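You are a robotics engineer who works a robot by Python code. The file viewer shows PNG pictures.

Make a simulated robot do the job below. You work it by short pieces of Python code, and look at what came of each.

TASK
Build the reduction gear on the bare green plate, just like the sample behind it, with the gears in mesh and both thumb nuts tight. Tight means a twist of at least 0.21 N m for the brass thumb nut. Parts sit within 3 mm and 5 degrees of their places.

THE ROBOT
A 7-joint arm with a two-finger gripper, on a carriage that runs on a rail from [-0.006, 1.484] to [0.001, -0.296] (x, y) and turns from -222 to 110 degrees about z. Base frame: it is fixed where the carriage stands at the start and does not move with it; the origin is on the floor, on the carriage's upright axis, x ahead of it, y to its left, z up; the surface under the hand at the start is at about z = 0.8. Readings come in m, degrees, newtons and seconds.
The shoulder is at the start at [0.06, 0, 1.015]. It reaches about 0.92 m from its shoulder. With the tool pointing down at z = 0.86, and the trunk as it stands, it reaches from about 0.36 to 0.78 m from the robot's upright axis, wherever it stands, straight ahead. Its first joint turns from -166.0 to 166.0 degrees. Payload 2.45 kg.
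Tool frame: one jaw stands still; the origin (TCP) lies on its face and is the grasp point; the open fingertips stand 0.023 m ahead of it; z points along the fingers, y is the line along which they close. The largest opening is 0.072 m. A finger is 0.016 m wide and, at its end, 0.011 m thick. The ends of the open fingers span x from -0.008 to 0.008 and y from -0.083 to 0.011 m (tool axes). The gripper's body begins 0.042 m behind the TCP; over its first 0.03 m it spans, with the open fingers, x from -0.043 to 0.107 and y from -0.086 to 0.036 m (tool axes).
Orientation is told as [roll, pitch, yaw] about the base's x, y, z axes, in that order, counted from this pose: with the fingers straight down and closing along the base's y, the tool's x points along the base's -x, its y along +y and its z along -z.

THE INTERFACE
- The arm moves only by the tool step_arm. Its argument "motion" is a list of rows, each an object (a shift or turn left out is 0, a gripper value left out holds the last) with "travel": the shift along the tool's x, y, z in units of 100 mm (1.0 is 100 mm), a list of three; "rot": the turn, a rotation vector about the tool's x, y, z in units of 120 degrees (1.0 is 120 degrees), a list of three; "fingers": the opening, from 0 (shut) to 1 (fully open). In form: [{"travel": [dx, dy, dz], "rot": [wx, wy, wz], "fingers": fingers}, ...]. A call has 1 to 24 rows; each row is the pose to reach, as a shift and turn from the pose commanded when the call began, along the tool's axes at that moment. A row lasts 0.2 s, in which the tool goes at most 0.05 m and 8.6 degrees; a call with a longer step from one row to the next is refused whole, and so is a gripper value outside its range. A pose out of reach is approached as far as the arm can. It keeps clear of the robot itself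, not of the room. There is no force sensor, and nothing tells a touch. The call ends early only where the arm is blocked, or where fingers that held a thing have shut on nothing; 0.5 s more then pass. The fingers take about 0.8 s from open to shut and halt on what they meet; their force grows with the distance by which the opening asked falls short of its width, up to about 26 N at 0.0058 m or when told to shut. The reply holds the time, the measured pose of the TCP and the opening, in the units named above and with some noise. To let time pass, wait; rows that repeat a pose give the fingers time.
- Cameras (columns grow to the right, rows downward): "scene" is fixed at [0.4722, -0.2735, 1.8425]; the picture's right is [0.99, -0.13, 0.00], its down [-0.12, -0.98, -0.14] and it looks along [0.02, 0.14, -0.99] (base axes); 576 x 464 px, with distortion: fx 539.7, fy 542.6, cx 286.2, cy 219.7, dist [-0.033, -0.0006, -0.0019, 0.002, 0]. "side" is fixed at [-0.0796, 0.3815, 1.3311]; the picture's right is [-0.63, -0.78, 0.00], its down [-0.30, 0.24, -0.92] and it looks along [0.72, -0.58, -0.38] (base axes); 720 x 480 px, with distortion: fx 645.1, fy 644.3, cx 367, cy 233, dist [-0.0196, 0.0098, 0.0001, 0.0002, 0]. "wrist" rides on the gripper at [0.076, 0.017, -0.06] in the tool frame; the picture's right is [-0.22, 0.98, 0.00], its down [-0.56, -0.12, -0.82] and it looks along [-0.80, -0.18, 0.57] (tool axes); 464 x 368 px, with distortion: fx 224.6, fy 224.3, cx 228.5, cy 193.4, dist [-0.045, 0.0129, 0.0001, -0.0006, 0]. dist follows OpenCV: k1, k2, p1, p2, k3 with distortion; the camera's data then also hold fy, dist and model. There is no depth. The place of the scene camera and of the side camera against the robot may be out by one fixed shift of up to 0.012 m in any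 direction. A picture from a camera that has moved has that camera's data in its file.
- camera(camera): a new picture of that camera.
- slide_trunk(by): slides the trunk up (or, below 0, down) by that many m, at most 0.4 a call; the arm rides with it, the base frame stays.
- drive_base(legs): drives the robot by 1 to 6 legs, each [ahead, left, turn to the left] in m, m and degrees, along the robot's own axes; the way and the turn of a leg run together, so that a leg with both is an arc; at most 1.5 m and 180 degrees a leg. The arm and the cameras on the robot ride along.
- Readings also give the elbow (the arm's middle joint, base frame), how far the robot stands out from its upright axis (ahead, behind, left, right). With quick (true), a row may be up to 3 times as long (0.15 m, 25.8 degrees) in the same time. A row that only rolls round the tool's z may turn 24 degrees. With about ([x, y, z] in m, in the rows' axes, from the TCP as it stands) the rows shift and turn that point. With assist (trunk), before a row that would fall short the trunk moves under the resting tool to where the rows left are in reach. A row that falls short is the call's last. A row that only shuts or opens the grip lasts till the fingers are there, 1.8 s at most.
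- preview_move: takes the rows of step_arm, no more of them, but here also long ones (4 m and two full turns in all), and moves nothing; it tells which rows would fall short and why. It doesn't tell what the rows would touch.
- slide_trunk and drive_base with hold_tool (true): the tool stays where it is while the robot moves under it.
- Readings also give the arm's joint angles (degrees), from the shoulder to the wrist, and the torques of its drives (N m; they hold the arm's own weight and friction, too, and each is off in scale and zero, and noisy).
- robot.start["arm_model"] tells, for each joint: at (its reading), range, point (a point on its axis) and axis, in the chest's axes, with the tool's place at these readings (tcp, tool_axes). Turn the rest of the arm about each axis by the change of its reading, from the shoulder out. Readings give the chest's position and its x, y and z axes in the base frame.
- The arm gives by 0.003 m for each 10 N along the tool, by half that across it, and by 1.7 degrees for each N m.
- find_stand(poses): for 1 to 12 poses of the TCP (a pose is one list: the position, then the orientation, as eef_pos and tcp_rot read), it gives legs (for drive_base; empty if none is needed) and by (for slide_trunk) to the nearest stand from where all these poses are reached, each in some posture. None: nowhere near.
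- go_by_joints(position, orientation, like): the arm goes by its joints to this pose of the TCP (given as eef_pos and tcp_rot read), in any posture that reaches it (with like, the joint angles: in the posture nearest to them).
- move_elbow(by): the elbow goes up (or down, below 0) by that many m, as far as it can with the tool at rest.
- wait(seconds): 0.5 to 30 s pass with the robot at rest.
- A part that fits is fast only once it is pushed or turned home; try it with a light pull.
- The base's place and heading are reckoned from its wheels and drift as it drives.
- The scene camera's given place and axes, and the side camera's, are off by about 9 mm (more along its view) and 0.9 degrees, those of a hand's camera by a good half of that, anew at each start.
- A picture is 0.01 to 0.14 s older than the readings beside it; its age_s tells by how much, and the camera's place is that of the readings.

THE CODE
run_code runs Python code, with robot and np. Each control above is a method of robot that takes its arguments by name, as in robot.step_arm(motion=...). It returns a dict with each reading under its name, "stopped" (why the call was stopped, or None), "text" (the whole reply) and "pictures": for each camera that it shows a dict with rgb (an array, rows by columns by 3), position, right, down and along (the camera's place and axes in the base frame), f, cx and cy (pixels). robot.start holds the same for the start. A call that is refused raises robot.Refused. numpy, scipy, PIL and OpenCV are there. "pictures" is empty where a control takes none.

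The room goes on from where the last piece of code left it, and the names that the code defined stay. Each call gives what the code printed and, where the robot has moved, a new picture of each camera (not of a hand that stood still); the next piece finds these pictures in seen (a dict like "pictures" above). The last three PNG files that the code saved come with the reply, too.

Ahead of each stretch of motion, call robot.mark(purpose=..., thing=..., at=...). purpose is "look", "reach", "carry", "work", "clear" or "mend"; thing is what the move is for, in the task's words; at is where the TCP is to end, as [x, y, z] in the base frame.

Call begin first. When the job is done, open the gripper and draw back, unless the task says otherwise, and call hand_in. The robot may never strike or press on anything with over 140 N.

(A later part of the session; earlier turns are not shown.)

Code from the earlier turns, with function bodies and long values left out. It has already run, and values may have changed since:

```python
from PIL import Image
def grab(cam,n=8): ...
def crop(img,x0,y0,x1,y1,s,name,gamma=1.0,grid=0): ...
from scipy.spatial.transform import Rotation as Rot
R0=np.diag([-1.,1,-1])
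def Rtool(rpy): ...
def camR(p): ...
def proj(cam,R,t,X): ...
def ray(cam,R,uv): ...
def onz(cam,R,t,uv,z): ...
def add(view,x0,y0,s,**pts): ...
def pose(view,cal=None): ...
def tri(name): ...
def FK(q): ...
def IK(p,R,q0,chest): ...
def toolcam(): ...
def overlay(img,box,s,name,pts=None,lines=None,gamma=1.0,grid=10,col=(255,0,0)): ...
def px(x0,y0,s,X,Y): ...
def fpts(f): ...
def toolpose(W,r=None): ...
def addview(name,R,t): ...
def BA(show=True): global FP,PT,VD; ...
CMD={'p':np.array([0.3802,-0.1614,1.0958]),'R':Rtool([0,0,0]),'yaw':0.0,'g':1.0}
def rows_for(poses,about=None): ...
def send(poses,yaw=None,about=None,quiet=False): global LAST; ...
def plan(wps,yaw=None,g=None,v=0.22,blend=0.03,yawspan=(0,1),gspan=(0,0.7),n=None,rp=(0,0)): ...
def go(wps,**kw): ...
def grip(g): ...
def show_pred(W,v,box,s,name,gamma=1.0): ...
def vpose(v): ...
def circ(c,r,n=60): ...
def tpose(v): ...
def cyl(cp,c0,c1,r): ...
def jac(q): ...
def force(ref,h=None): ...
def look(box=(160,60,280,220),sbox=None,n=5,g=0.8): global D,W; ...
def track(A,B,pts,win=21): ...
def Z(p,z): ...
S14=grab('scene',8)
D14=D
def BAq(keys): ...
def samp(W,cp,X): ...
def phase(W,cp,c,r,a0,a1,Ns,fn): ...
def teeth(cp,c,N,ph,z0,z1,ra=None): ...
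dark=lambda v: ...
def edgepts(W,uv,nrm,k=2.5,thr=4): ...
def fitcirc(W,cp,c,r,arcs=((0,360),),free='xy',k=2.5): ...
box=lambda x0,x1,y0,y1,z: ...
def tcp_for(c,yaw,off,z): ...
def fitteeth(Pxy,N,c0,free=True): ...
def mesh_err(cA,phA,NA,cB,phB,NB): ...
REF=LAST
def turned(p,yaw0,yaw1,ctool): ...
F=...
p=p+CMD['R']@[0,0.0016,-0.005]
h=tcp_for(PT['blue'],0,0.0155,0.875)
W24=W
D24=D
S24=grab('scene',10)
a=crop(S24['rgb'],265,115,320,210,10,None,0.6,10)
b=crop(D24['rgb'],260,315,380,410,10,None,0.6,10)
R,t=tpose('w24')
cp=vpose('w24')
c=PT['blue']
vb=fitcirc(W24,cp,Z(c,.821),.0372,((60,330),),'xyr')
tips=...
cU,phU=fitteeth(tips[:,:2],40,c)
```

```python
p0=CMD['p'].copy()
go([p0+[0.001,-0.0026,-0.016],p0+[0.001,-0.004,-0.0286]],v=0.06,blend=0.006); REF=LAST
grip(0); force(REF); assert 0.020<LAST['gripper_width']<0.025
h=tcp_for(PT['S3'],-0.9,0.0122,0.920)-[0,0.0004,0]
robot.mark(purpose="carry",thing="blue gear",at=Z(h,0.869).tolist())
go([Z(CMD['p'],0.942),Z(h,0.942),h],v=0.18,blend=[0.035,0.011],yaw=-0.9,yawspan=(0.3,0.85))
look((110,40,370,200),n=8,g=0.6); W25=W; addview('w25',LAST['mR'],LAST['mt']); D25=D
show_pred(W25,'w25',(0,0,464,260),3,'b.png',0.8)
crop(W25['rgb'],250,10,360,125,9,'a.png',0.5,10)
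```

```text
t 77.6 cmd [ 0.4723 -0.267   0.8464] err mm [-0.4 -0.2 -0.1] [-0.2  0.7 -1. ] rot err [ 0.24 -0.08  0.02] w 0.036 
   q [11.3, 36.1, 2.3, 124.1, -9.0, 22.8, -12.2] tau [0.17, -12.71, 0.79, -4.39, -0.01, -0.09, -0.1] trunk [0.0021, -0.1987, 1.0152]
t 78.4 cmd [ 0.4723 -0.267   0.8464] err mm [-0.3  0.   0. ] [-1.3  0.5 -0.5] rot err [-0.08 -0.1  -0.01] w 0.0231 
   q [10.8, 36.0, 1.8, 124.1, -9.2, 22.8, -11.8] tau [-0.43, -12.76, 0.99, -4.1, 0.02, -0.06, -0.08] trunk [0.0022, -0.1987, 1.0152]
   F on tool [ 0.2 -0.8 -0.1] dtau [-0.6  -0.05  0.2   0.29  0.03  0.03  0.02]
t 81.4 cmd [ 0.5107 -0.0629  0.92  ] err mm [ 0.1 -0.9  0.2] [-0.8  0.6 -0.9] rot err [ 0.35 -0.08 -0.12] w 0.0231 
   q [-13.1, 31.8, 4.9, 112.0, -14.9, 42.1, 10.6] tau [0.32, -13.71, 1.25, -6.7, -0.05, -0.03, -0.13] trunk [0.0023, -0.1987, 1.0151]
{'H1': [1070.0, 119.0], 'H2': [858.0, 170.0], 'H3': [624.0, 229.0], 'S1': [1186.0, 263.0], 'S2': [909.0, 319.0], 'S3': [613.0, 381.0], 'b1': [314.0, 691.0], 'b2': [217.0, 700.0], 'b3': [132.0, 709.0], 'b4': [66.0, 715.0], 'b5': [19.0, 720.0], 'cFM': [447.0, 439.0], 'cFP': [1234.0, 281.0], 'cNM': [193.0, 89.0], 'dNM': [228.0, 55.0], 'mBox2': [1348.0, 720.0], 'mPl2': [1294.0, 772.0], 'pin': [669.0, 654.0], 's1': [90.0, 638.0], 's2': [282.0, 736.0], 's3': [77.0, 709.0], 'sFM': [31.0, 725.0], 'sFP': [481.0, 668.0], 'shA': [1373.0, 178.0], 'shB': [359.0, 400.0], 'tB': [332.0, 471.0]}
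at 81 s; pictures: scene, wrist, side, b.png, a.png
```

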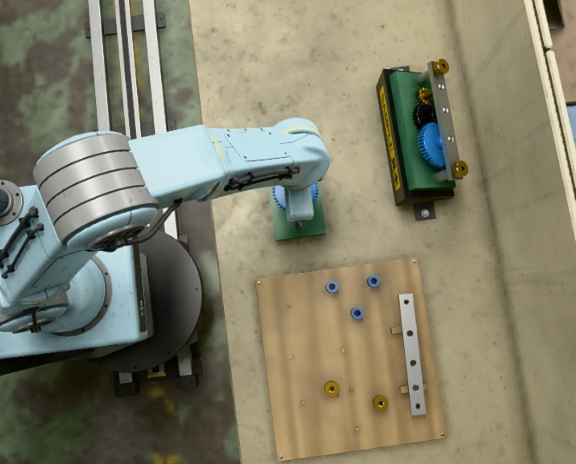

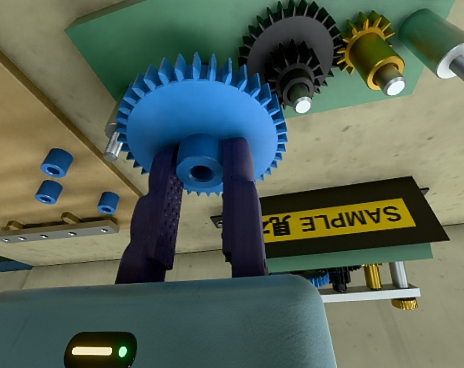

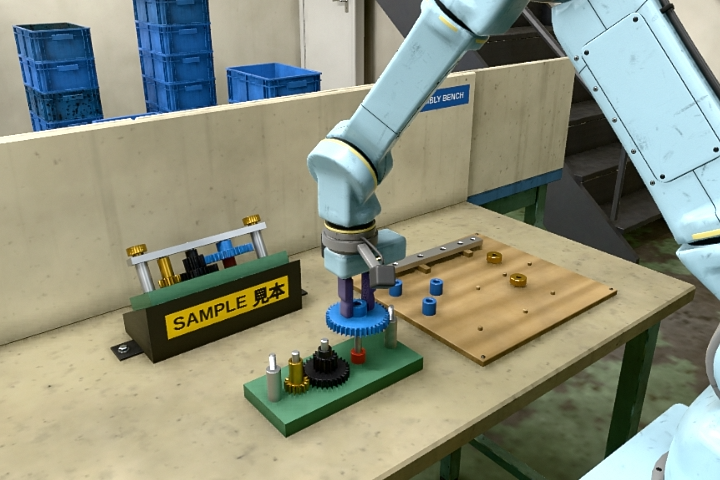

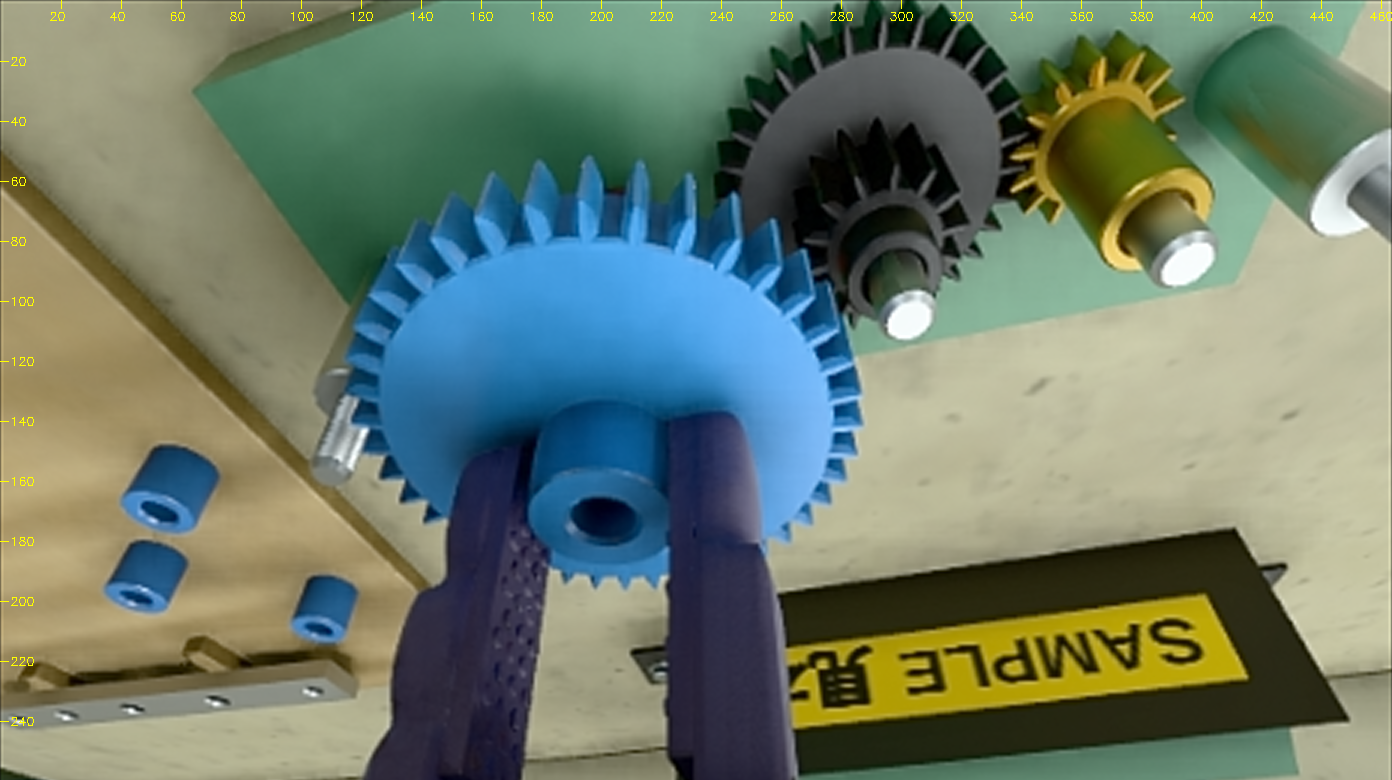

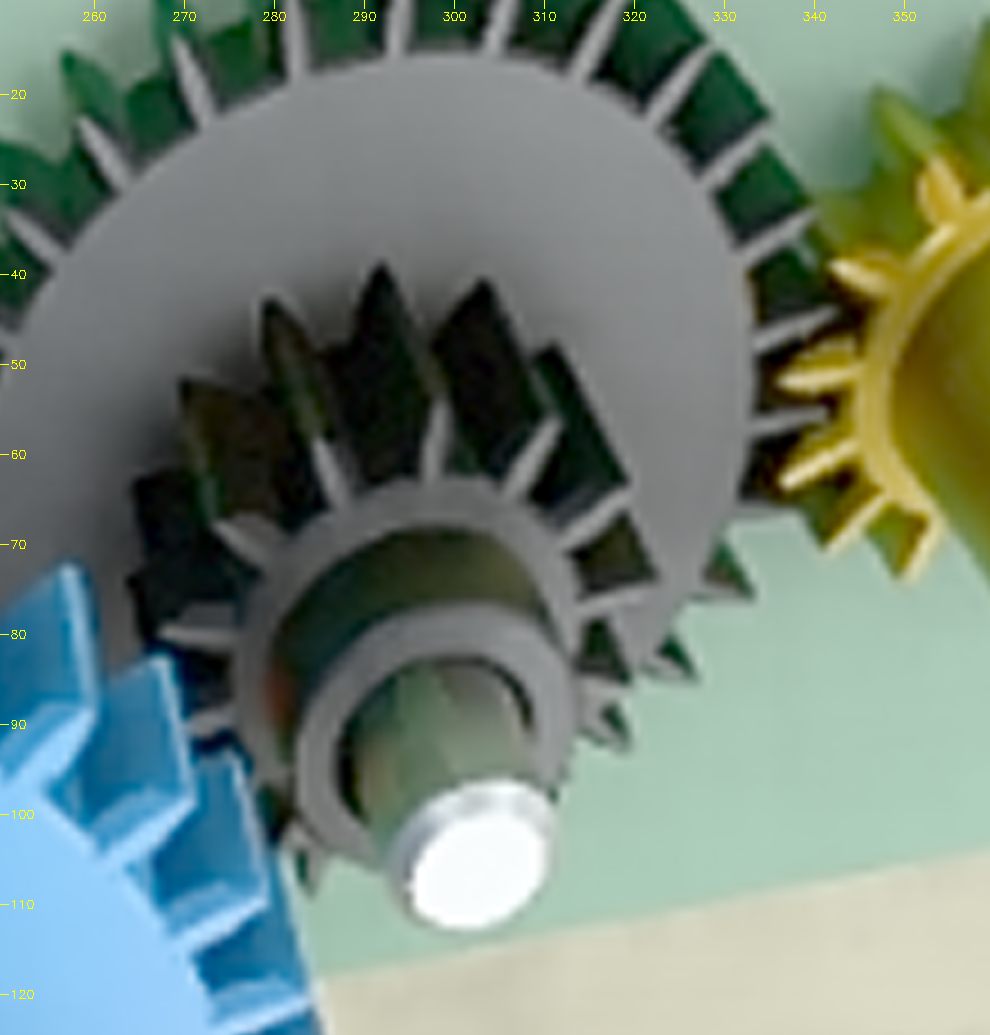

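```python
add('w25',0,0,3,cNM=(192,90),dNM=(228,56),cFP=(1234,283),b1=(313,691),b2=(217,701),b3=(132,709),b4=(66,715),tB=(331,472))
BAq(['S3','H3'])
R,t=tpose('w25'); tc=toolcam(); cp=vpose('w25'); print('t-cmd',t-CMD['p'],Rot.from_matrix(R@R0.T).as_euler('xyz',True))
print('S1,S2 now',onz(*cp,[px(0,0,3,1186,264),px(0,0,3,908,319)],.8742),PT['H1'],PT['H2'])
print('hub',onz(*tc,px(0,0,3,603,520),.0102))
vb2=fitcirc(W25,tc,[0,-.012,.0253],vb[3],((-85,105),),'xyz')
tips=onz(*tc,[px(0,0,3,*u) for u in((416,219),(451,192),(492,171),(539,158),(590,154),(641,159),(690,172),(736,192),(774,218),(805,249))],vb2[2]+.0105)@R.T+t
cU,phU=fitteeth(tips[:,:2],40,t+R@vb2[:3])
tips=onz(*cp,[px(250,10,9,*u) for u in((132,483),(181,378),(267,296),(381,260),(485,277),(556,343))],.8303)
cS,phS=fitteeth(tips[:,:2],14,PT['H2'])
tips=onz(*cp,[px(250,10,9,*u) for u in((160,630),(213,520),(315,432),(443,392),(558,416),(630,490),(656,590),(634,748),(311,897))],.849)
cS2,phS2=fitteeth(tips[:,:2],14,PT['H2'])
b=t+R@Z(vb2,vb2[2]+.0113)
print('move',PT['S3']-b,PT['H3']-b,'turn',mesh_err(cS,phS,14,PT['H3'],phU,40),mesh_err(cS2,phS2,14,PT['H3'],phU,40))
print('S3 shift since spacer (scene, side px)',track(S14,S24,[(295,192)],7),track(D14,D24,[(357,326)],9))
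```

```text
scene rms 0.19 {'mBox': [-0.2, -0.7]} 
w0 rms 0.28 {'tB': [-0.2, 0.9]} [ 0.0002 -0.0001  0.0013 -0.0005  0.     -0.0002]
w24 rms 0.25 {'sFP': [0.8, -0.0]} [ 0.0007 -0.0004  0.0004  0.0003 -0.0004  0.0008]
w25 rms 0.11 {} [-0.0001  0.0002 -0.0002 -0.0006  0.0001  0.    ]
{'scene': array([ 0.0018, -0.0114, -0.0142,  0.0029, -0.006 ,  0.005 ]), 'wrist': array([ 0.0013, -0.0033,  0.0008, -0.0097, -0.0008,  0.0064]), 'side': array([-0.0043,  0.0035,  0.0078, -0.0112,  0.0018, -0.0044])} [0.0002 0.0004 0.0005 0.0008 0.0008 0.0007]
H3 [ 0.5105 -0.0758  0.8191] [0.0003 0.0003 0.0006]
S3 [ 0.5105 -0.0755  0.8744] [0.0005 0.0004 0.0008]

t-cmd [-0.0004  0.     -0.0006] [ 0.3119 -0.0639 -1.0205]
S1,S2 now [[ 0.5101  0.0228  0.8742]
 [ 0.5101 -0.0217  0.8742]] [0.5101 0.0227 0.8191] [ 0.5104 -0.0215  0.8191]
hub [[ 0.001  -0.0118  0.0102]]
  circle [0.00028, -0.01186, 0.02586, 0.03737] n 62 / 64 med 0.23
  teeth [ 0.5094 -0.0743] phase 3.68 rms 0.46
  teeth [ 0.5112 -0.0214] phase 17.67 rms 0.49
  teeth [ 0.5121 -0.0221] phase 13.38 rms 5.81
move [ 0.0006 -0.001  -0.0078] [ 0.0006 -0.0013 -0.0631] turn -1.8331874552849285 -1.6728831885155344
S3 shift since spacer (scene, side px) [[-0.1599999964237213, 0.38999998569488525]] [[0.25999999046325684, -0.019999999552965164]]
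at 81 s; pictures: none, as the robot has not moved
```

```python
REF=LAST
h=turned(CMD['p']+[0.0007,-0.0013,0],-0.9,-2.5,[0,-0.012,0])
go([Z(h,0.915),Z(h,0.906)],v=0.035,blend=0.002,yaw=-2.5,yawspan=(0,0.4)); F=force(REF)
if F[2]<3.5:
    go([Z(h,0.8835)],v=0.05); F=force(REF)
    if F[2]<3.5:
        go([Z(h,0.870)],v=0.035); F=force(REF)
look((180,70,340,210),g=0.55); W26=W; addview('w26',LAST['mR'],LAST['mt'])
```

```text
t 82.4 cmd [ 0.5117 -0.0642  0.906 ] err mm [ 0.6 -0.2  0.2] [-0.3 -0.7  0.6] rot err [-0.21 -0.06  0.11] w 0.0231 
   q [-13.7, 33.3, 4.0, 112.1, -14.7, 40.3, 12.6] tau [-0.09, -13.91, 1.21, -5.99, 0.04, -0.15, -0.05] trunk [0.0022, -0.1987, 1.0151]
   F on tool [ 0.2 -0.3  0.4] dtau [-0.41 -0.2  -0.04  0.71  0.09 -0.12  0.08]
t 83.4 cmd [ 0.5117 -0.0642  0.8835] err mm [ 0.7 -0.8 -0.1] [-0.1 -0.6 -0.4] rot err [-0.21 -0.05  0.14] w 0.0231 
   q [-13.8, 35.8, 3.7, 112.8, -13.9, 36.7, 13.7] tau [0.37, -14.39, 1.48, -5.56, 0.0, -0.08, -0.16] trunk [0.0022, -0.1987, 1.0151]
   F on tool [ 1.   0.1 -0.6] dtau [ 0.05 -0.68  0.23  1.14  0.05 -0.05 -0.03]
t 84.3 cmd [ 0.5117 -0.0642  0.87  ] err mm [ 0.4 -0.1  0.9] [-0.4  0.3  0.9] rot err [-0.32 -0.12  0.11] w 0.0231 
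   q [-14.2, 37.2, 3.5, 112.9, -13.6, 34.8, 14.6] tau [-0.16, -13.44, 0.58, -4.56, -0.15, -0.16, -0.06] trunk [0.0021, -0.1988, 1.0152]
   F on tool [1.  0.9 1.8] dtau [-0.48  0.27 -0.67  2.14 -0.1  -0.13  0.07]
at 84 s; pictures: scene, wrist, side, a.png
```

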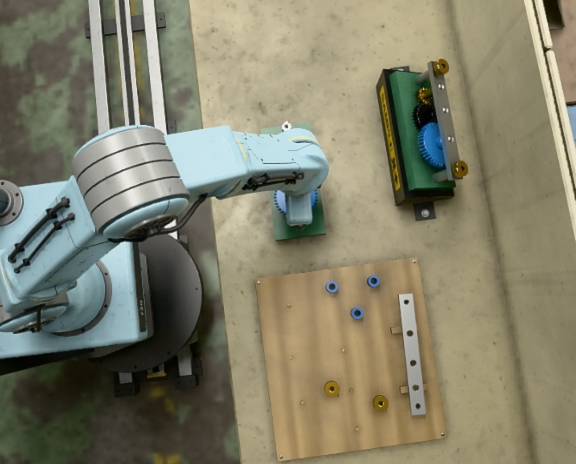

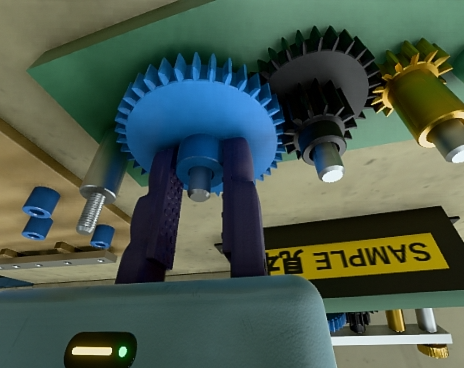

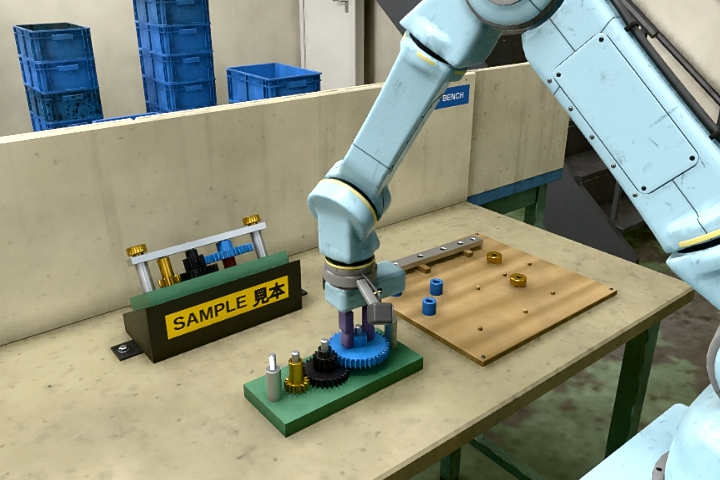

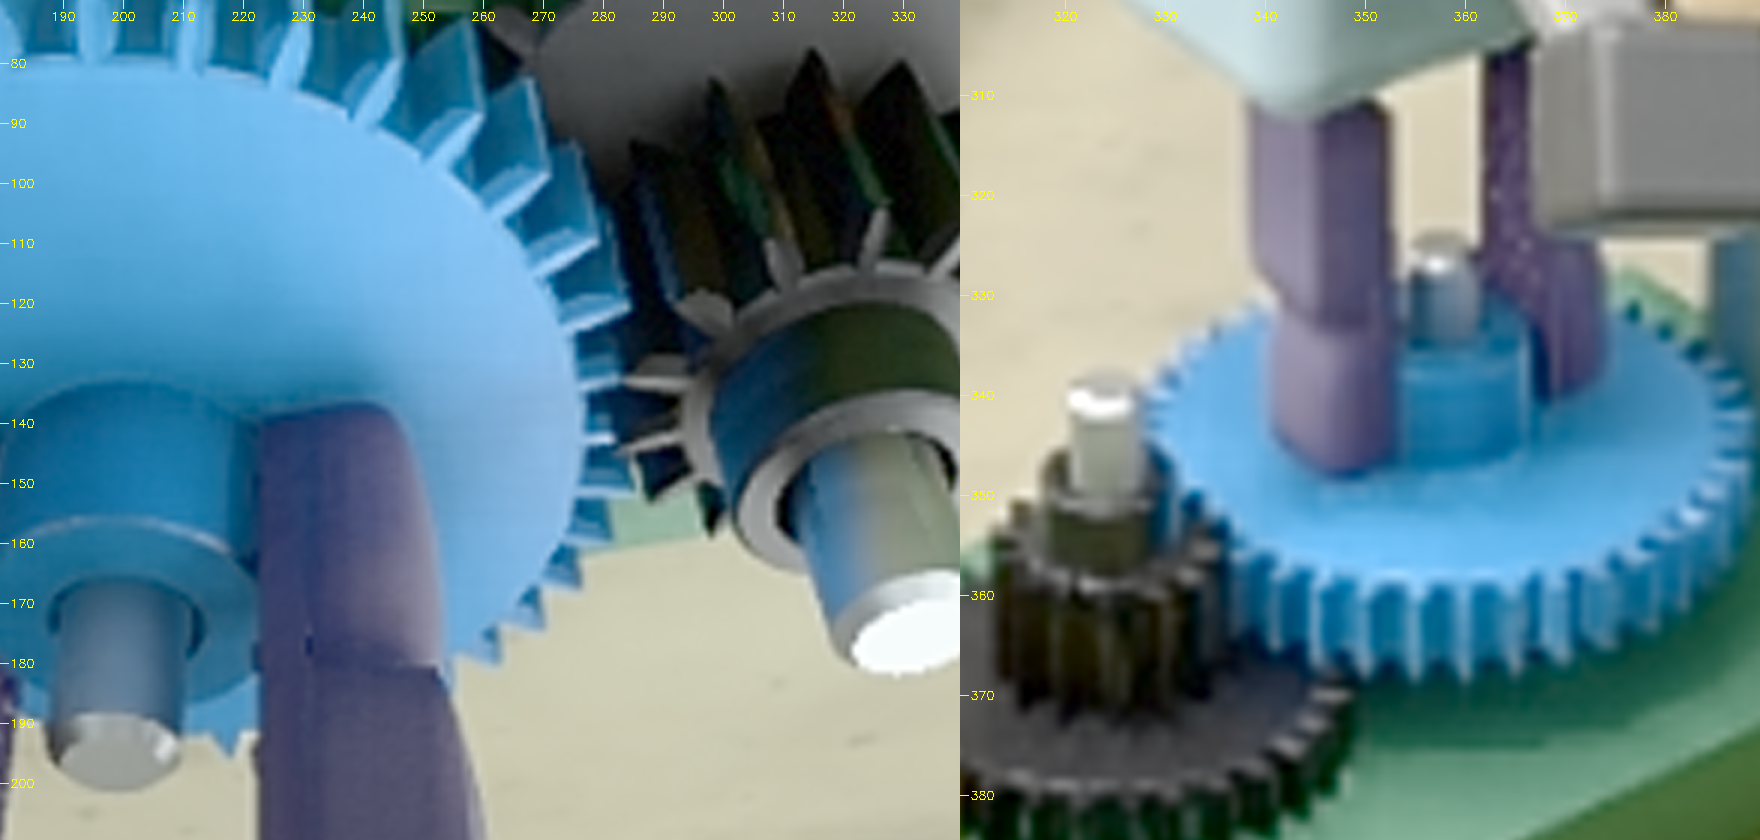

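```python
robot.mark(purpose="clear",thing="blue gear",at=[0.512,-0.062,0.93])
p=CMD['p']+[0,0.0004,0.0008]
send([(p,CMD['R'],0.46)])
p=p+CMD['R']@[0,0.0016,-0.005]
bc=(PT['b1']+PT['b5'])/2; d=PT['b1']-PT['b5']; yb=np.degrees(np.arctan2(d[1],d[0]))-180; print(bc,yb,np.linalg.norm(d),np.linalg.norm(PT['shA']-PT['shB']))
h=tcp_for(bc,yb,0.016,0.868)
robot.mark(purpose="reach",thing="bridge bar",at=tcp_for(bc,yb,0.012,0.839).tolist())
go([p,Z(p,0.94),Z(h,0.935),h],v=0.22,blend=[0.003,0.025,0.035],yaw=yb,yawspan=(0.15,0.88),g=0.55,gspan=(0.3,1))
look((130,50,290,190),n=8,g=0.9); W27=W; addview('w27',LAST['mR'],LAST['mt']); D27=D; S27=grab('scene',10)
show_pred(W27,'w27',(60,0,340,260),5,'b.png',0.8)
a=crop(S27['rgb'],262,115,327,235,8,None,0.7,10); b=crop(D27['rgb'],255,295,410,415,8,None,0.7,10); Image.fromarray(np.hstack([a,b])).save('c.png')
```

```text
t 84.8 cmd [ 0.5117 -0.0638  0.8708] err mm [ 0.4 -1.  -0.6] [-1.  -1.  -1.1] rot err [ 0.17 -0.15  0.12] w 0.0332 
   q [-13.7, 37.3, 3.9, 113.1, -13.2, 34.2, 14.3] tau [0.71, -13.82, 1.82, -5.1, 0.02, -0.04, -0.13] trunk [0.0021, -0.1987, 1.015]
[ 0.6866 -0.3958  0.8294] -92.60051986496393 0.19043425494525942 0.18992328139244086
t 89.3 cmd [ 0.7026 -0.3957  0.868 ] err mm [ 0.7 -0.3 -0.1] [ 1.6 -0.2 -1.2] rot err [ 0.21 -0.12  0.2 ] w 0.0394 
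   q [9.1, 61.7, -18.3, 59.8, -1.2, 71.7, 45.2] tau [0.07, -19.8, -2.56, -8.48, 0.02, 0.02, -0.04] trunk [0.0023, -0.1987, 1.0151]
{'b2': [534.0, 360.0], 'b3': [728.0, 796.0], 'b4': [814.0, 991.0], 'b5': [860.0, 1092.0], 'nut2': [493.0, 1079.0], 'p2': [182.0, 988.0], 'p4': [403.0, 1150.0], 'sFM': [1107.0, 1114.0], 'sNM': [25.0, 1246.0]}
at 89 s; pictures: scene, wrist, side, a.png, b.png, c.png
```

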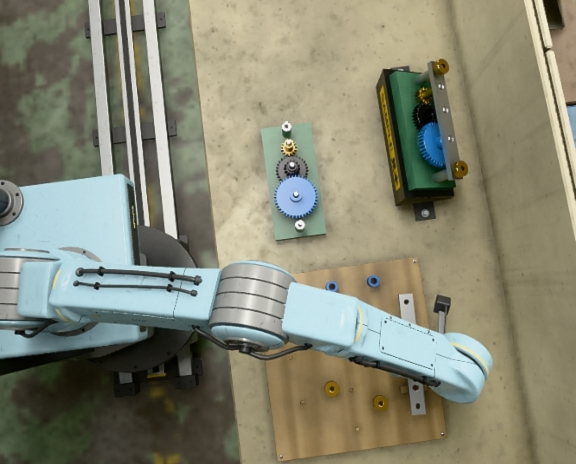

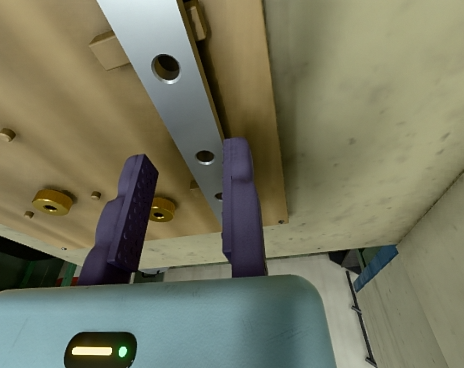

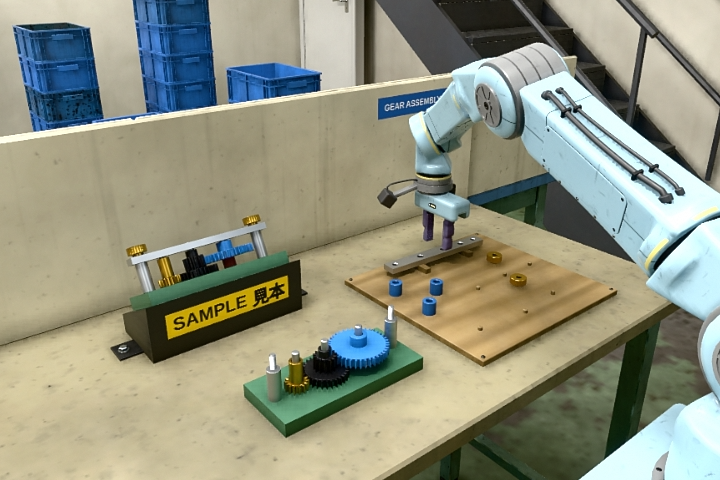

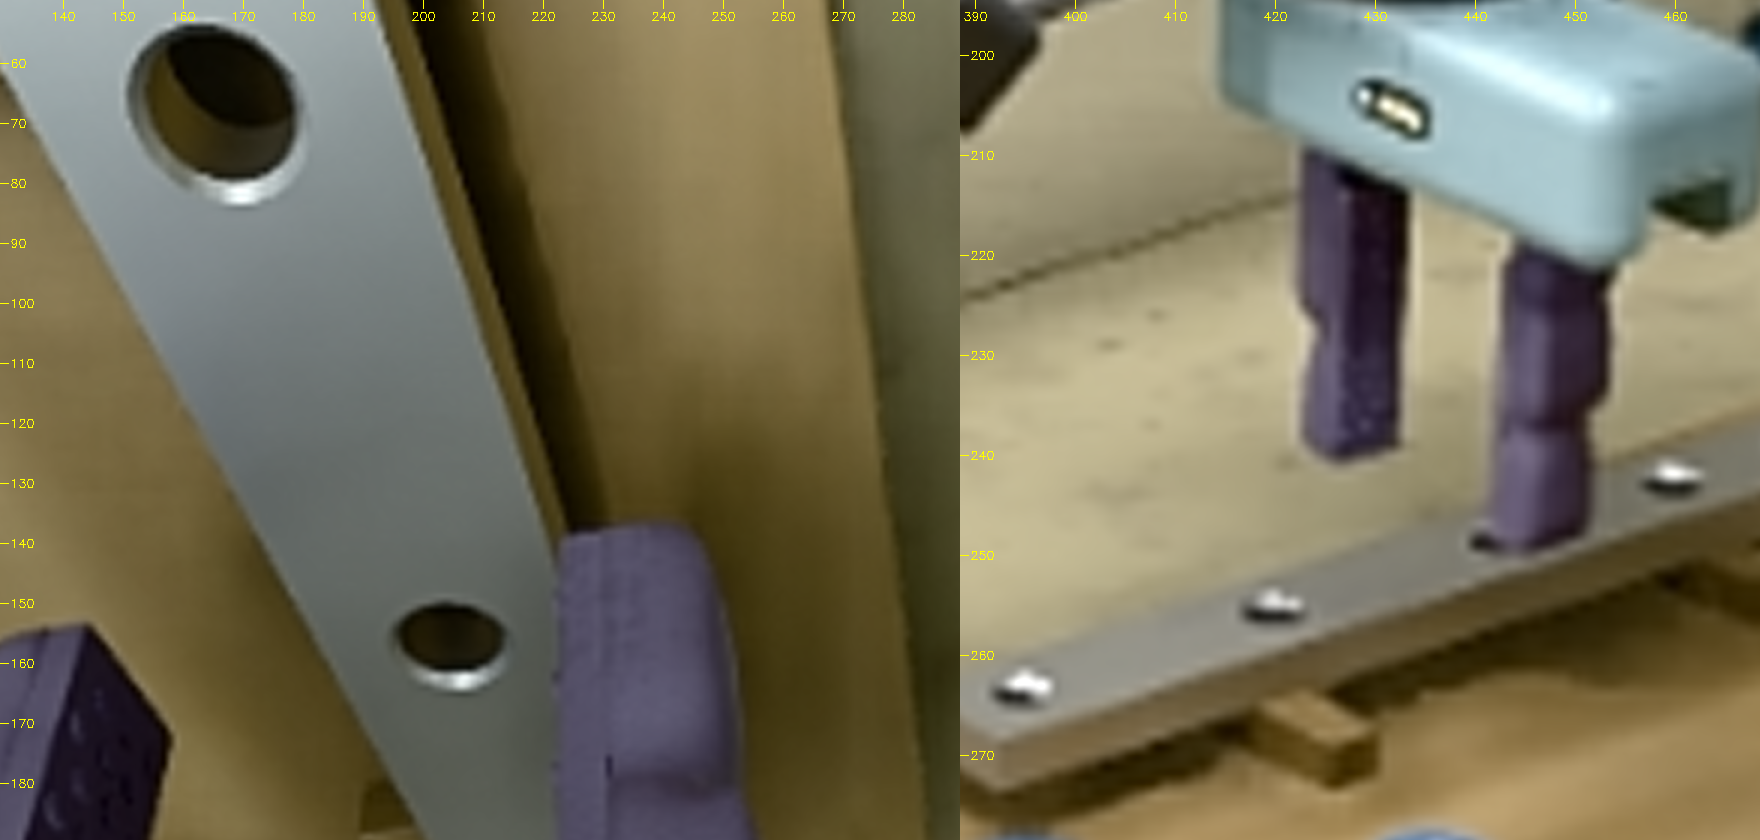

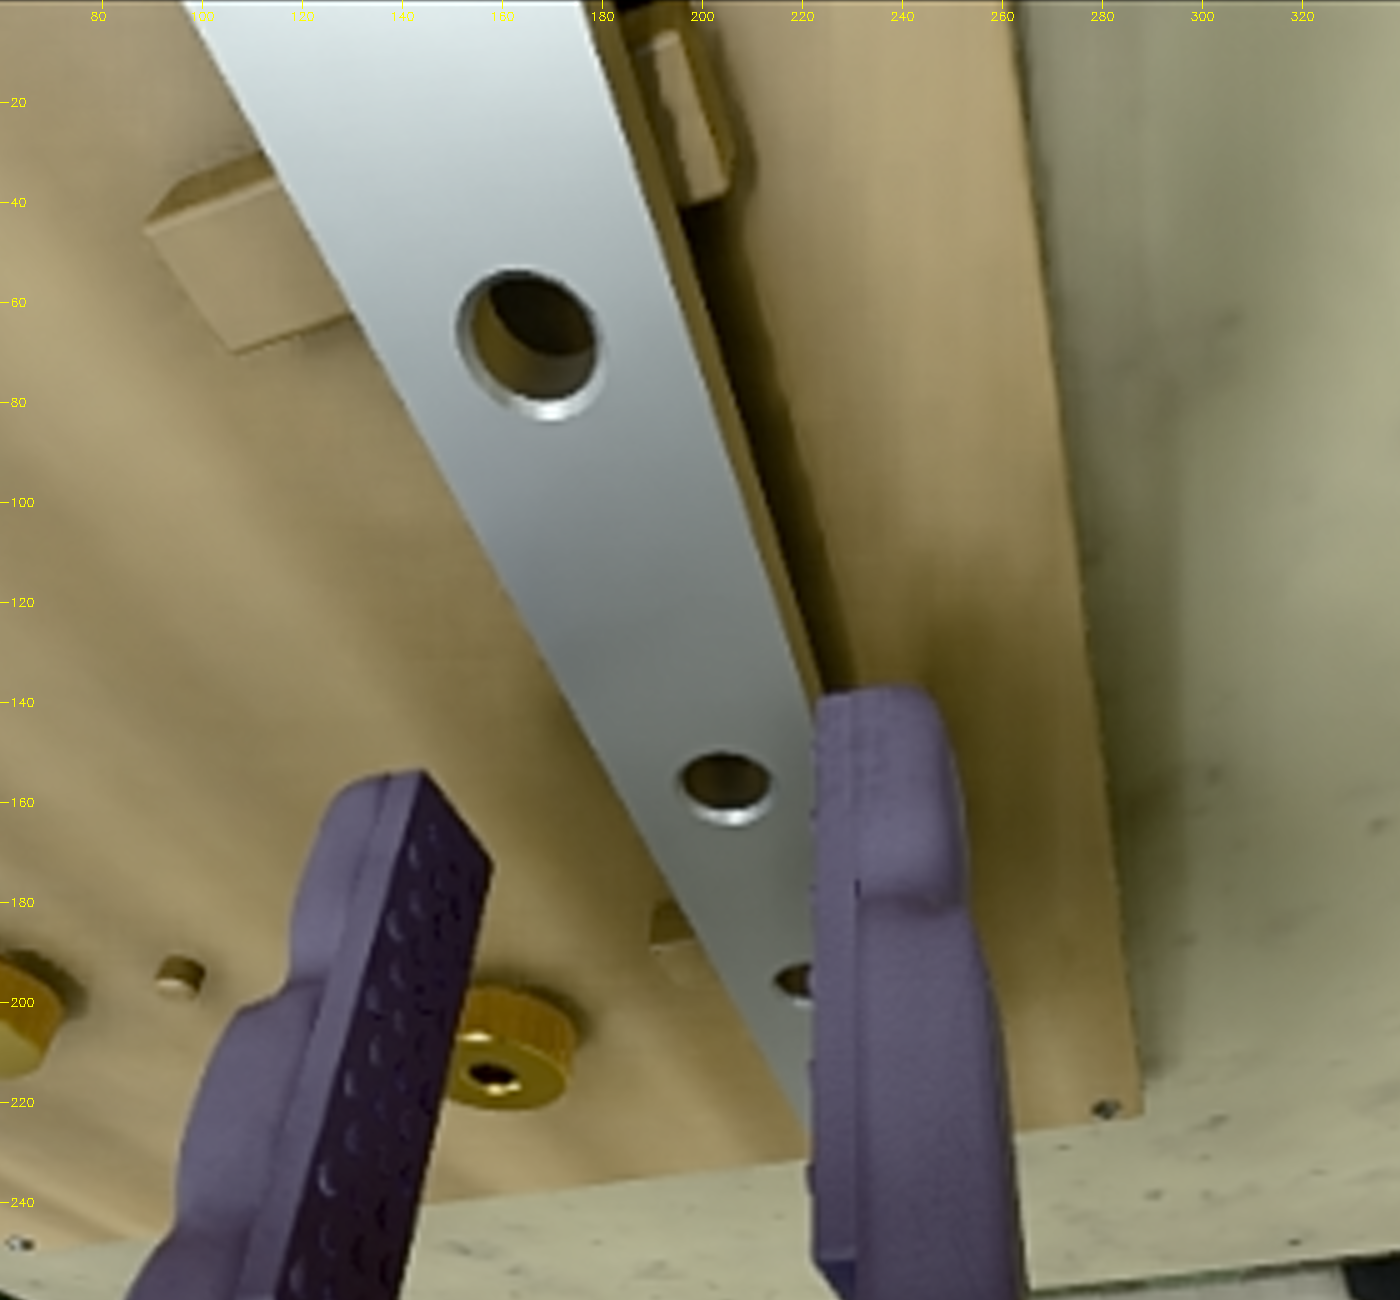

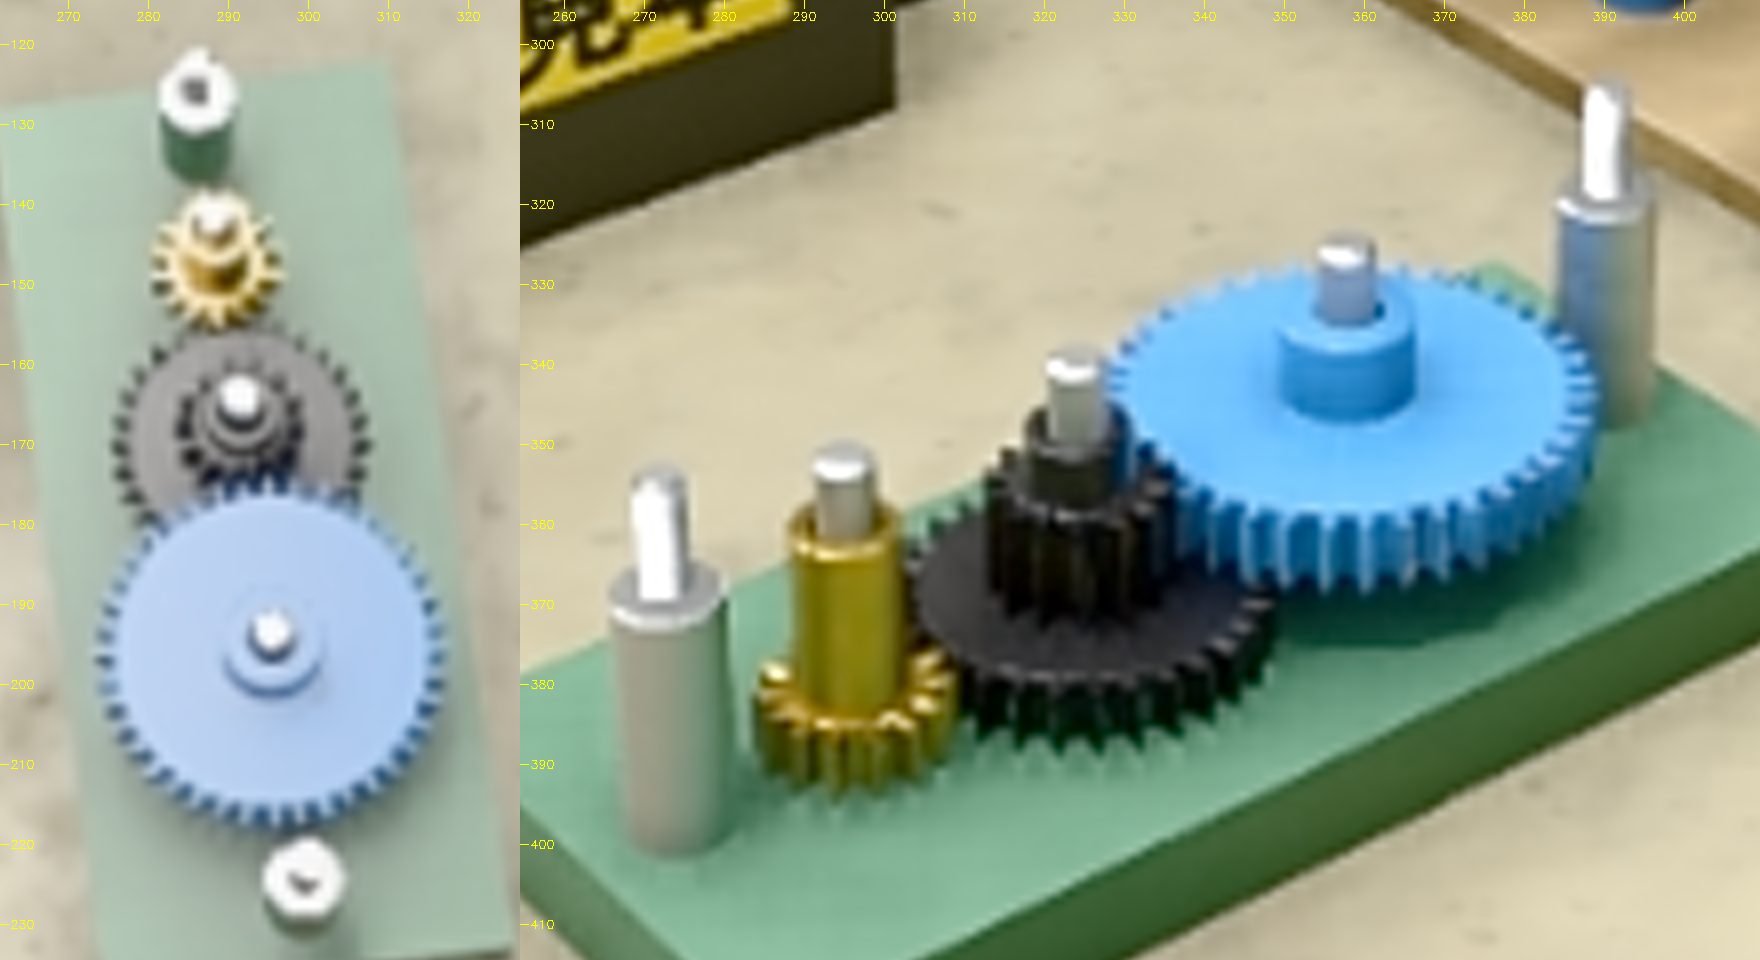

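```python
add('w27',60,0,5,b2=(531,348),b3=(725,789),nut2=(493,1076),p2=(178,985),sFM=(1106,1110),sNM=(21,1244))
BAq(['b1','b2','b3','b4','b5','shA','shB','H1','H2','H3','nut1','nut2'])
R,t=tpose('w27'); cp=vpose('w27'); print('t-cmd',t-CMD['p'],Rot.from_matrix(R@R0.T).as_euler('xyz',True))
for k in('b1','b2','b3','b4','b5'): print(k,R.T@(PT[k]-t))
def fitline(W,cp,A,B,n=60,k=3):
    X=np.linspace(A,B,n); uv=proj(*cp,X); tg=np.gradient(uv,axis=0); nr=np.c_[tg[:,1],-tg[:,0]]; nr/=np.linalg.norm(nr,axis=1)[:,None]
    e,ok=edgepts(W,uv,nr,k); return e[ok]
for y in(-0.0045,-0.0295):
    e=fitline(W27,cp,t+R@[0.058,y,.038],t+R@[0.0 if y>-.01 else -.06,y,.038]); Q=(onz(*cp,e,PT['b3'][2])-t)@R
    print(np.polyfit(Q[:,0],Q[:,1],1),Q[:,1].std())
```

```text
scene rms 0.19 {'mBox': [-0.2, -0.7]} 
w0 rms 0.28 {'tB': [-0.2, 0.9]} [ 0.0002 -0.0002  0.0013 -0.0006 -0.     -0.0002]
w1 rms 0.22 {'p2': [-0.2, 0.6]} [ 0.0002  0.0001 -0.0002 -0.0006  0.0004 -0.0005]
w24 rms 0.25 {'sFP': [0.8, -0.0]} [ 0.0008 -0.0003  0.0004  0.0003 -0.0004  0.0008]
w27 rms 0.09 {} [ 0.     -0.0006  0.0002 -0.0002 -0.0003  0.0003]
{'scene': array([ 0.0018, -0.0107, -0.0137,  0.0035, -0.0059,  0.0048]), 'wrist': array([ 0.0012, -0.0033,  0.0009, -0.0095, -0.0004,  0.0065]), 'side': array([-0.004 ,  0.0033,  0.0081, -0.0114,  0.0015, -0.0044])} [0.0001 0.0004 0.0004 0.0008 0.0007 0.0007]
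H1 [0.5101 0.0227 0.819 ] [0.0003 0.0003 0.0005]
H2 [ 0.5104 -0.0216  0.819 ] [0.0003 0.0003 0.0005]
H3 [ 0.5105 -0.0758  0.8191] [0.0003 0.0003 0.0005]
b1 [ 0.6909 -0.3005  0.8292] [0.0003 0.0003 0.0005]
b2 [ 0.6883 -0.3587  0.8292] [0.0003 0.0003 0.0005]
b3 [ 0.6857 -0.4131  0.8293] [0.0003 0.0003 0.0005]
b4 [ 0.6837 -0.4574  0.8292] [0.0003 0.0004 0.0005]
b5 [ 0.6823 -0.4907  0.8293] [0.0004 0.0005 0.0005]
nut1 [ 0.53   -0.4402  0.8238] [0.0004 0.0005 0.0006]
nut2 [ 0.6162 -0.4779  0.8236] [0.0003 0.0004 0.0005]
shA [0.51   0.056  0.8622] [0.0003 0.0003 0.0005]
shB [ 0.5106 -0.1339  0.8622] [0.0003 0.0003 0.0005]

t-cmd [ 0.0012 -0.0008 -0.0004] [  0.1276   0.2039 -92.3818]
b1 [ 0.0952 -0.0169  0.0386]
b2 [ 0.037  -0.0171  0.0384]
b3 [-0.0174 -0.0174  0.0382]
b4 [-0.0618 -0.0176  0.0381]
b5 [-0.0951 -0.0176  0.0379]
[ 0.0078 -0.0042] 0.00013847292544161803
[ 0.0073 -0.0302] 0.00025859110103532845
at 89 s; pictures: none, as the robot has not moved
```

```python
p0=CMD['p'].copy(); Rc=CMD['R']
go([p0+Rc@[0,-0.0024,0.016],p0+Rc@[0,-0.0040,0.0293]],v=0.06,blend=0.006,yaw=-92.9); REF=LAST
grip(0); force(REF); assert 0.022<LAST['gripper_width']<0.027
W28=grab('wrist',5)
pc=(PT['shA']+PT['shB'])/2
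h=tcp_for(pc,90.2,0.013,0.913)-[0,0.0004,0]
robot.mark(purpose="carry",thing="bridge bar",at=Z(h,0.881).tolist())
p0=CMD['p'].copy(); poses=[]
zs=np.interp(np.arange(1,25),[0,1,2,3,4,6,8,19,21,24],[p0[2],p0[2]+.008,p0[2]+.026,p0[2]+.046,p0[2]+.064,.926,.935,.935,.930,h[2]])
for i in range(1,25):
    u=np.clip((i-2)/21,0,1); f=u*u*(3-2*u)
    poses.append((Z(p0+(h-p0)*f,zs[i-1]),Rtool([0,0,-92.9+183.1*np.clip((i-2)/22,0,1)]),0))
pv=robot.preview_move(motion=rows_for(poses))['text']; print(pv)
if 'every row is in reach' in pv:
    send(poses,90.2)
    look((60,0,290,240),sbox=(250,285,410,405),n=8,g=0.9); W29=W; addview('w29',LAST['mR'],LAST['mt']); D29=D; S29=grab('scene',8)
    show_pred(W29,'w29',(0,0,464,300),3,'b.png',0.8)
```

```text
t 90.5 cmd [ 0.6986 -0.3955  0.8387] err mm [ 0.5 -0.1 -0.2] [ 0.1  0.3 -0.2] rot err [ 0.18 -0.12 -0.03] w 0.0394 
   q [9.1, 63.3, -17.9, 61.8, 0.8, 67.4, 46.5] tau [0.37, -19.69, -2.66, -8.08, -0.11, 0.21, -0.14] trunk [0.0023, -0.1987, 1.0151]
t 91.3 cmd [ 0.6986 -0.3955  0.8387] err mm [ 0.1 -0.2  0. ] [-0.2  0.3  0.1] rot err [ 0.18 -0.17 -0.03] w 0.0255 
   q [9.1, 63.3, -17.9, 61.8, 0.8, 67.4, 46.5] tau [0.12, -20.16, -2.6, -7.65, 0.04, -0.07, -0.12] trunk [0.0021, -0.1987, 1.0151]
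   F on tool [-1.3  0.2  0.3] dtau [-0.25 -0.47  0.06  0.43  0.15 -0.28  0.02]
every row is in reach
t 96.6 cmd [ 0.4973 -0.0386  0.913 ] err mm [-1.4  0.8  0.7] [ 0.6  0.2 -1.2] rot err [-0.2   0.13 -0.06] w 0.0249 
   q [-0.4, 34.7, 26.7, 112.9, -36.1, 44.3, -59.0] tau [-0.19, -13.81, 4.18, -6.33, 0.06, -0.34, -0.06] trunk [0.0021, -0.1986, 1.0152]
{'H1': [682.0, 435.0], 'H2': [641.0, 307.0], 'H3': [561.0, 55.0], 'S1': [682.0, 587.0], 'S2': [633.0, 468.0], 'S3': [520.0, 200.0], 'cFP': [581.0, 555.0], 'cNP': [853.0, 515.0], 'dNP': [846.0, 475.0], 'mBox2': [303.0, 813.0], 'mPl2': [231.0, 834.0], 'shA': [707.0, 614.0], 'tA': [708.0, 679.0]}
at 97 s; pictures: scene, wrist, side, b.png
```

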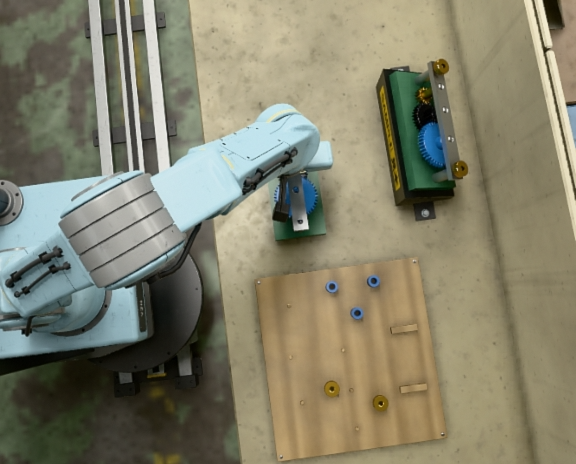

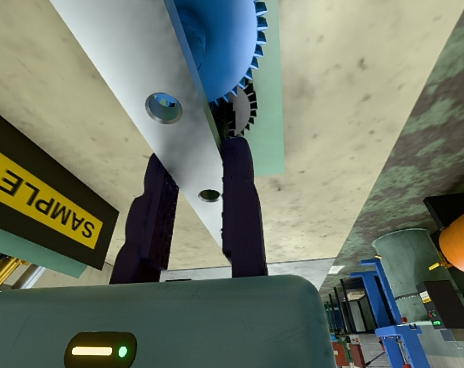

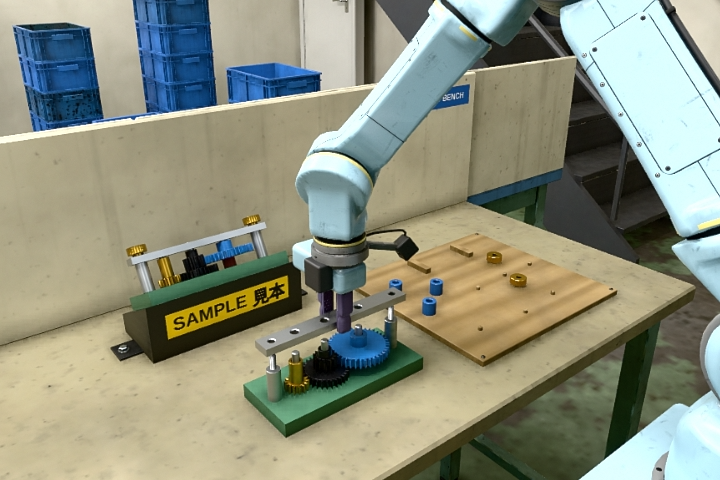

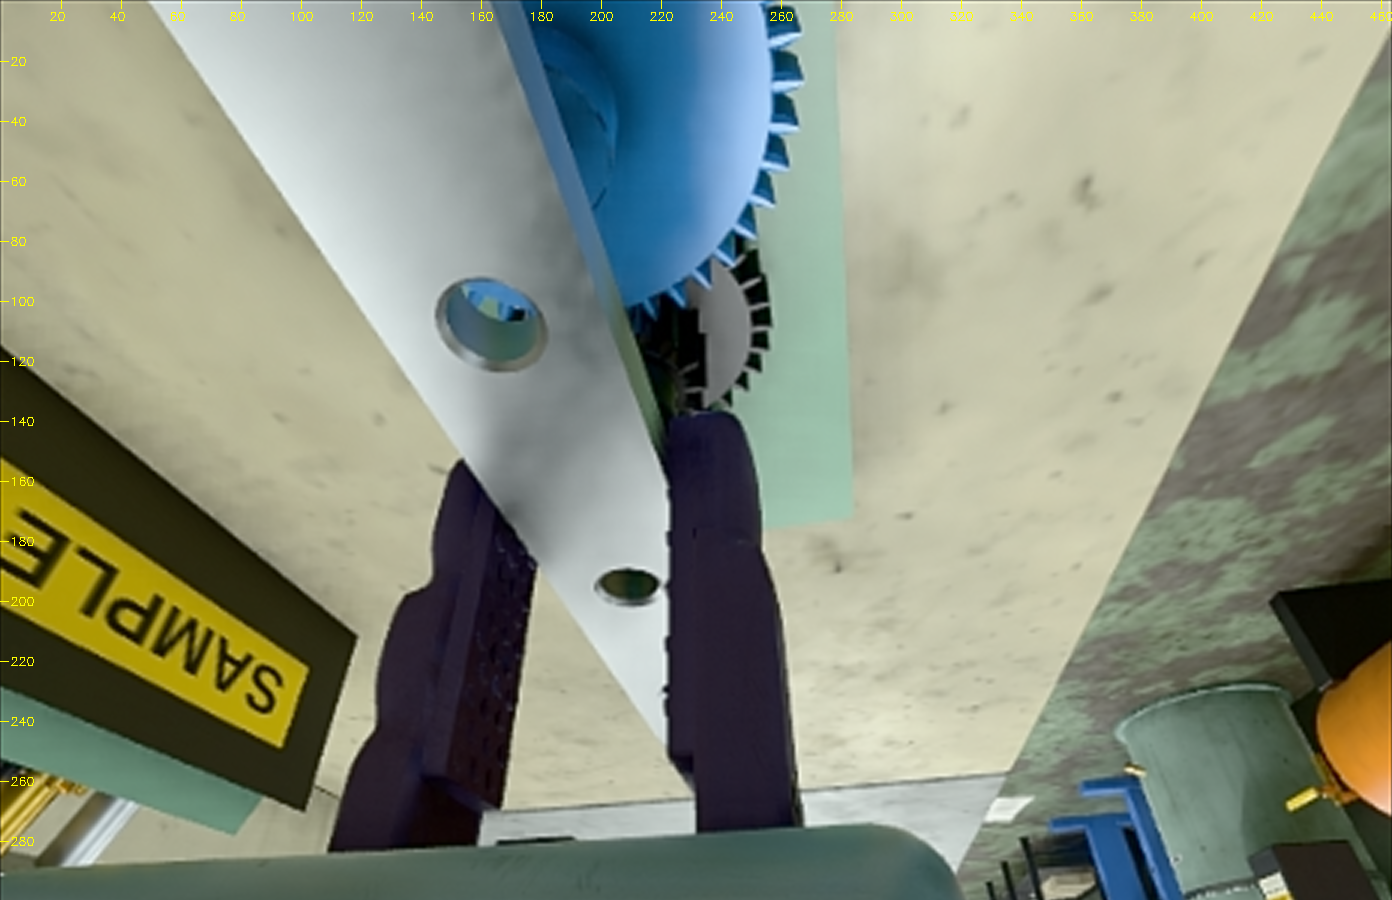

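```python
add('w29',0,0,3,cNP=(854,518),mBox2=(305,812),mPl2=(236,836))
BAq([])
print('slip in hand',track(W28,W29,[(163,108),(209,195)],35))
tc=toolcam()
h2=fitcirc(W29,tc,[.037,-.013,.009],.0063,free='xyr'); h3=fitcirc(W29,tc,[-.0174,-.013,.009],.0063,free='xyr')
for y in(0,-0.026):
    e=fitline(W29,tc,np.array([0.062,y,.009]),np.array([0.018 if y>-.01 else -.075,y,.009])); Q=onz(*tc,e,.009)
    print(np.polyfit(Q[:,0],Q[:,1],1))
R,t=tpose('w29'); cp=vpose('w29'); print('t-cmd',t-CMD['p'],Rot.from_matrix(R@R0.T).as_euler('xyz',True))
fitcirc(W29,cp,Z(PT['H3'],.8445),vb[3],((100,190),),'xy')
e=fitline(W29,cp,PT['cNP']*.95+PT['cNM']*.05,PT['cNP']*.38+PT['cNM']*.62); Q=onz(*cp,e,.8191); print('plate edge',np.polyfit(Q[:,1],Q[:,0],1),np.polyfit([PT['cNP'][1],PT['cNM'][1]],[PT['cNP'][0],PT['cNM'][0]],1))
print('b2->H3',PT['H3']-(t+R@h2[:3]),'b3->H2',PT['H2']-(t+R@h3[:3]))
def bar_lines(cp,Rb,tb):
    f=lambda X:proj(*cp,tb+np.array(X)@Rb.T); a,b=.1112,.013
    L=[f([[a,b,z],[a,-b,z],[-a,-b,z],[-a,b,z],[a,b,z]]) for z in(0,.010)]
    return L+[f(circ([x,0,0],r)) for x,r in((.095,.0056),(.037,.0063),(-.0174,.0063),(-.0617,.0063),(-.095,.0056))]
tb=t+R@np.array([(h2[0]-.037+h3[0]+.0174)/2,-.013,.009])
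sp=pose('side'); L=bar_lines(sp,R,tb)+cyl(sp,PT['tA'],PT['shA'],.004)+cyl(sp,PT['tB'],PT['shB'],.004)
overlay(D29['rgb'],(248,280,412,380),11,'a.png',lines=L)
sp=pose('scene'); a=overlay(S29['rgb'],(275,170,325,240),14,None,lines=bar_lines(sp,R,tb))
Image.fromarray(np.hstack([a,crop(S29['rgb'],275,170,325,240,14,None)])).save('b.png')
crop(D29['rgb'],248,280,412,380,11,'c.png')
```

```text
scene rms 0.2 {'mBox': [-0.1, -0.7], 'mPl2': [-0.7, 0.3]} 
w0 rms 0.28 {'tB': [-0.2, 0.9]} [ 0.0002 -0.0001  0.0014 -0.0005  0.0001 -0.0003]
w1 rms 0.23 {'p2': [-0.2, 0.6]} [ 0.0002  0.0002 -0.0001 -0.0005  0.0004 -0.0005]
w24 rms 0.25 {'sFP': [0.8, -0.0]} [ 0.0008 -0.0003  0.0004  0.0003 -0.0004  0.0008]
w29 rms 0.13 {} [ 0.0001 -0.0005 -0.     -0.0001 -0.0004 -0.0003]
{'scene': array([ 0.0013, -0.0114, -0.0142,  0.0031, -0.0057,  0.0046]), 'wrist': array([ 0.0013, -0.0033,  0.0005, -0.0094, -0.0003,  0.0063]), 'side': array([-0.0041,  0.0032,  0.0074, -0.0115,  0.0015, -0.0047])} [0.0001 0.0004 0.0004 0.0007 0.0007 0.0006]

slip in hand [[2.7300000190734863, 3.559999942779541], [0.8100000023841858, 0.3499999940395355]]
  circle [0.03745, -0.01265, 0.009, 0.00619] n 120 / 120 med 0.1
  circle [-0.01672, -0.01285, 0.009, 0.00609] n 103 / 120 med 0.14
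[0.0009 0.0002]
[ 0.0035 -0.0258]
t-cmd [-0.0003 -0.     -0.0003] [ 0.1119  0.1996 90.1194]
  circle [0.51095, -0.07623, 0.8445, 0.03737] n 30 / 30 med 0.16
plate edge [0.0005 0.4605] [-0.0026  0.4604]
b2->H3 [ 0.0006  0.0005 -0.0845] b3->H2 [ 0.0003  0.0006 -0.0844]
at 97 s; pictures: a.png, b.png, c.png
```

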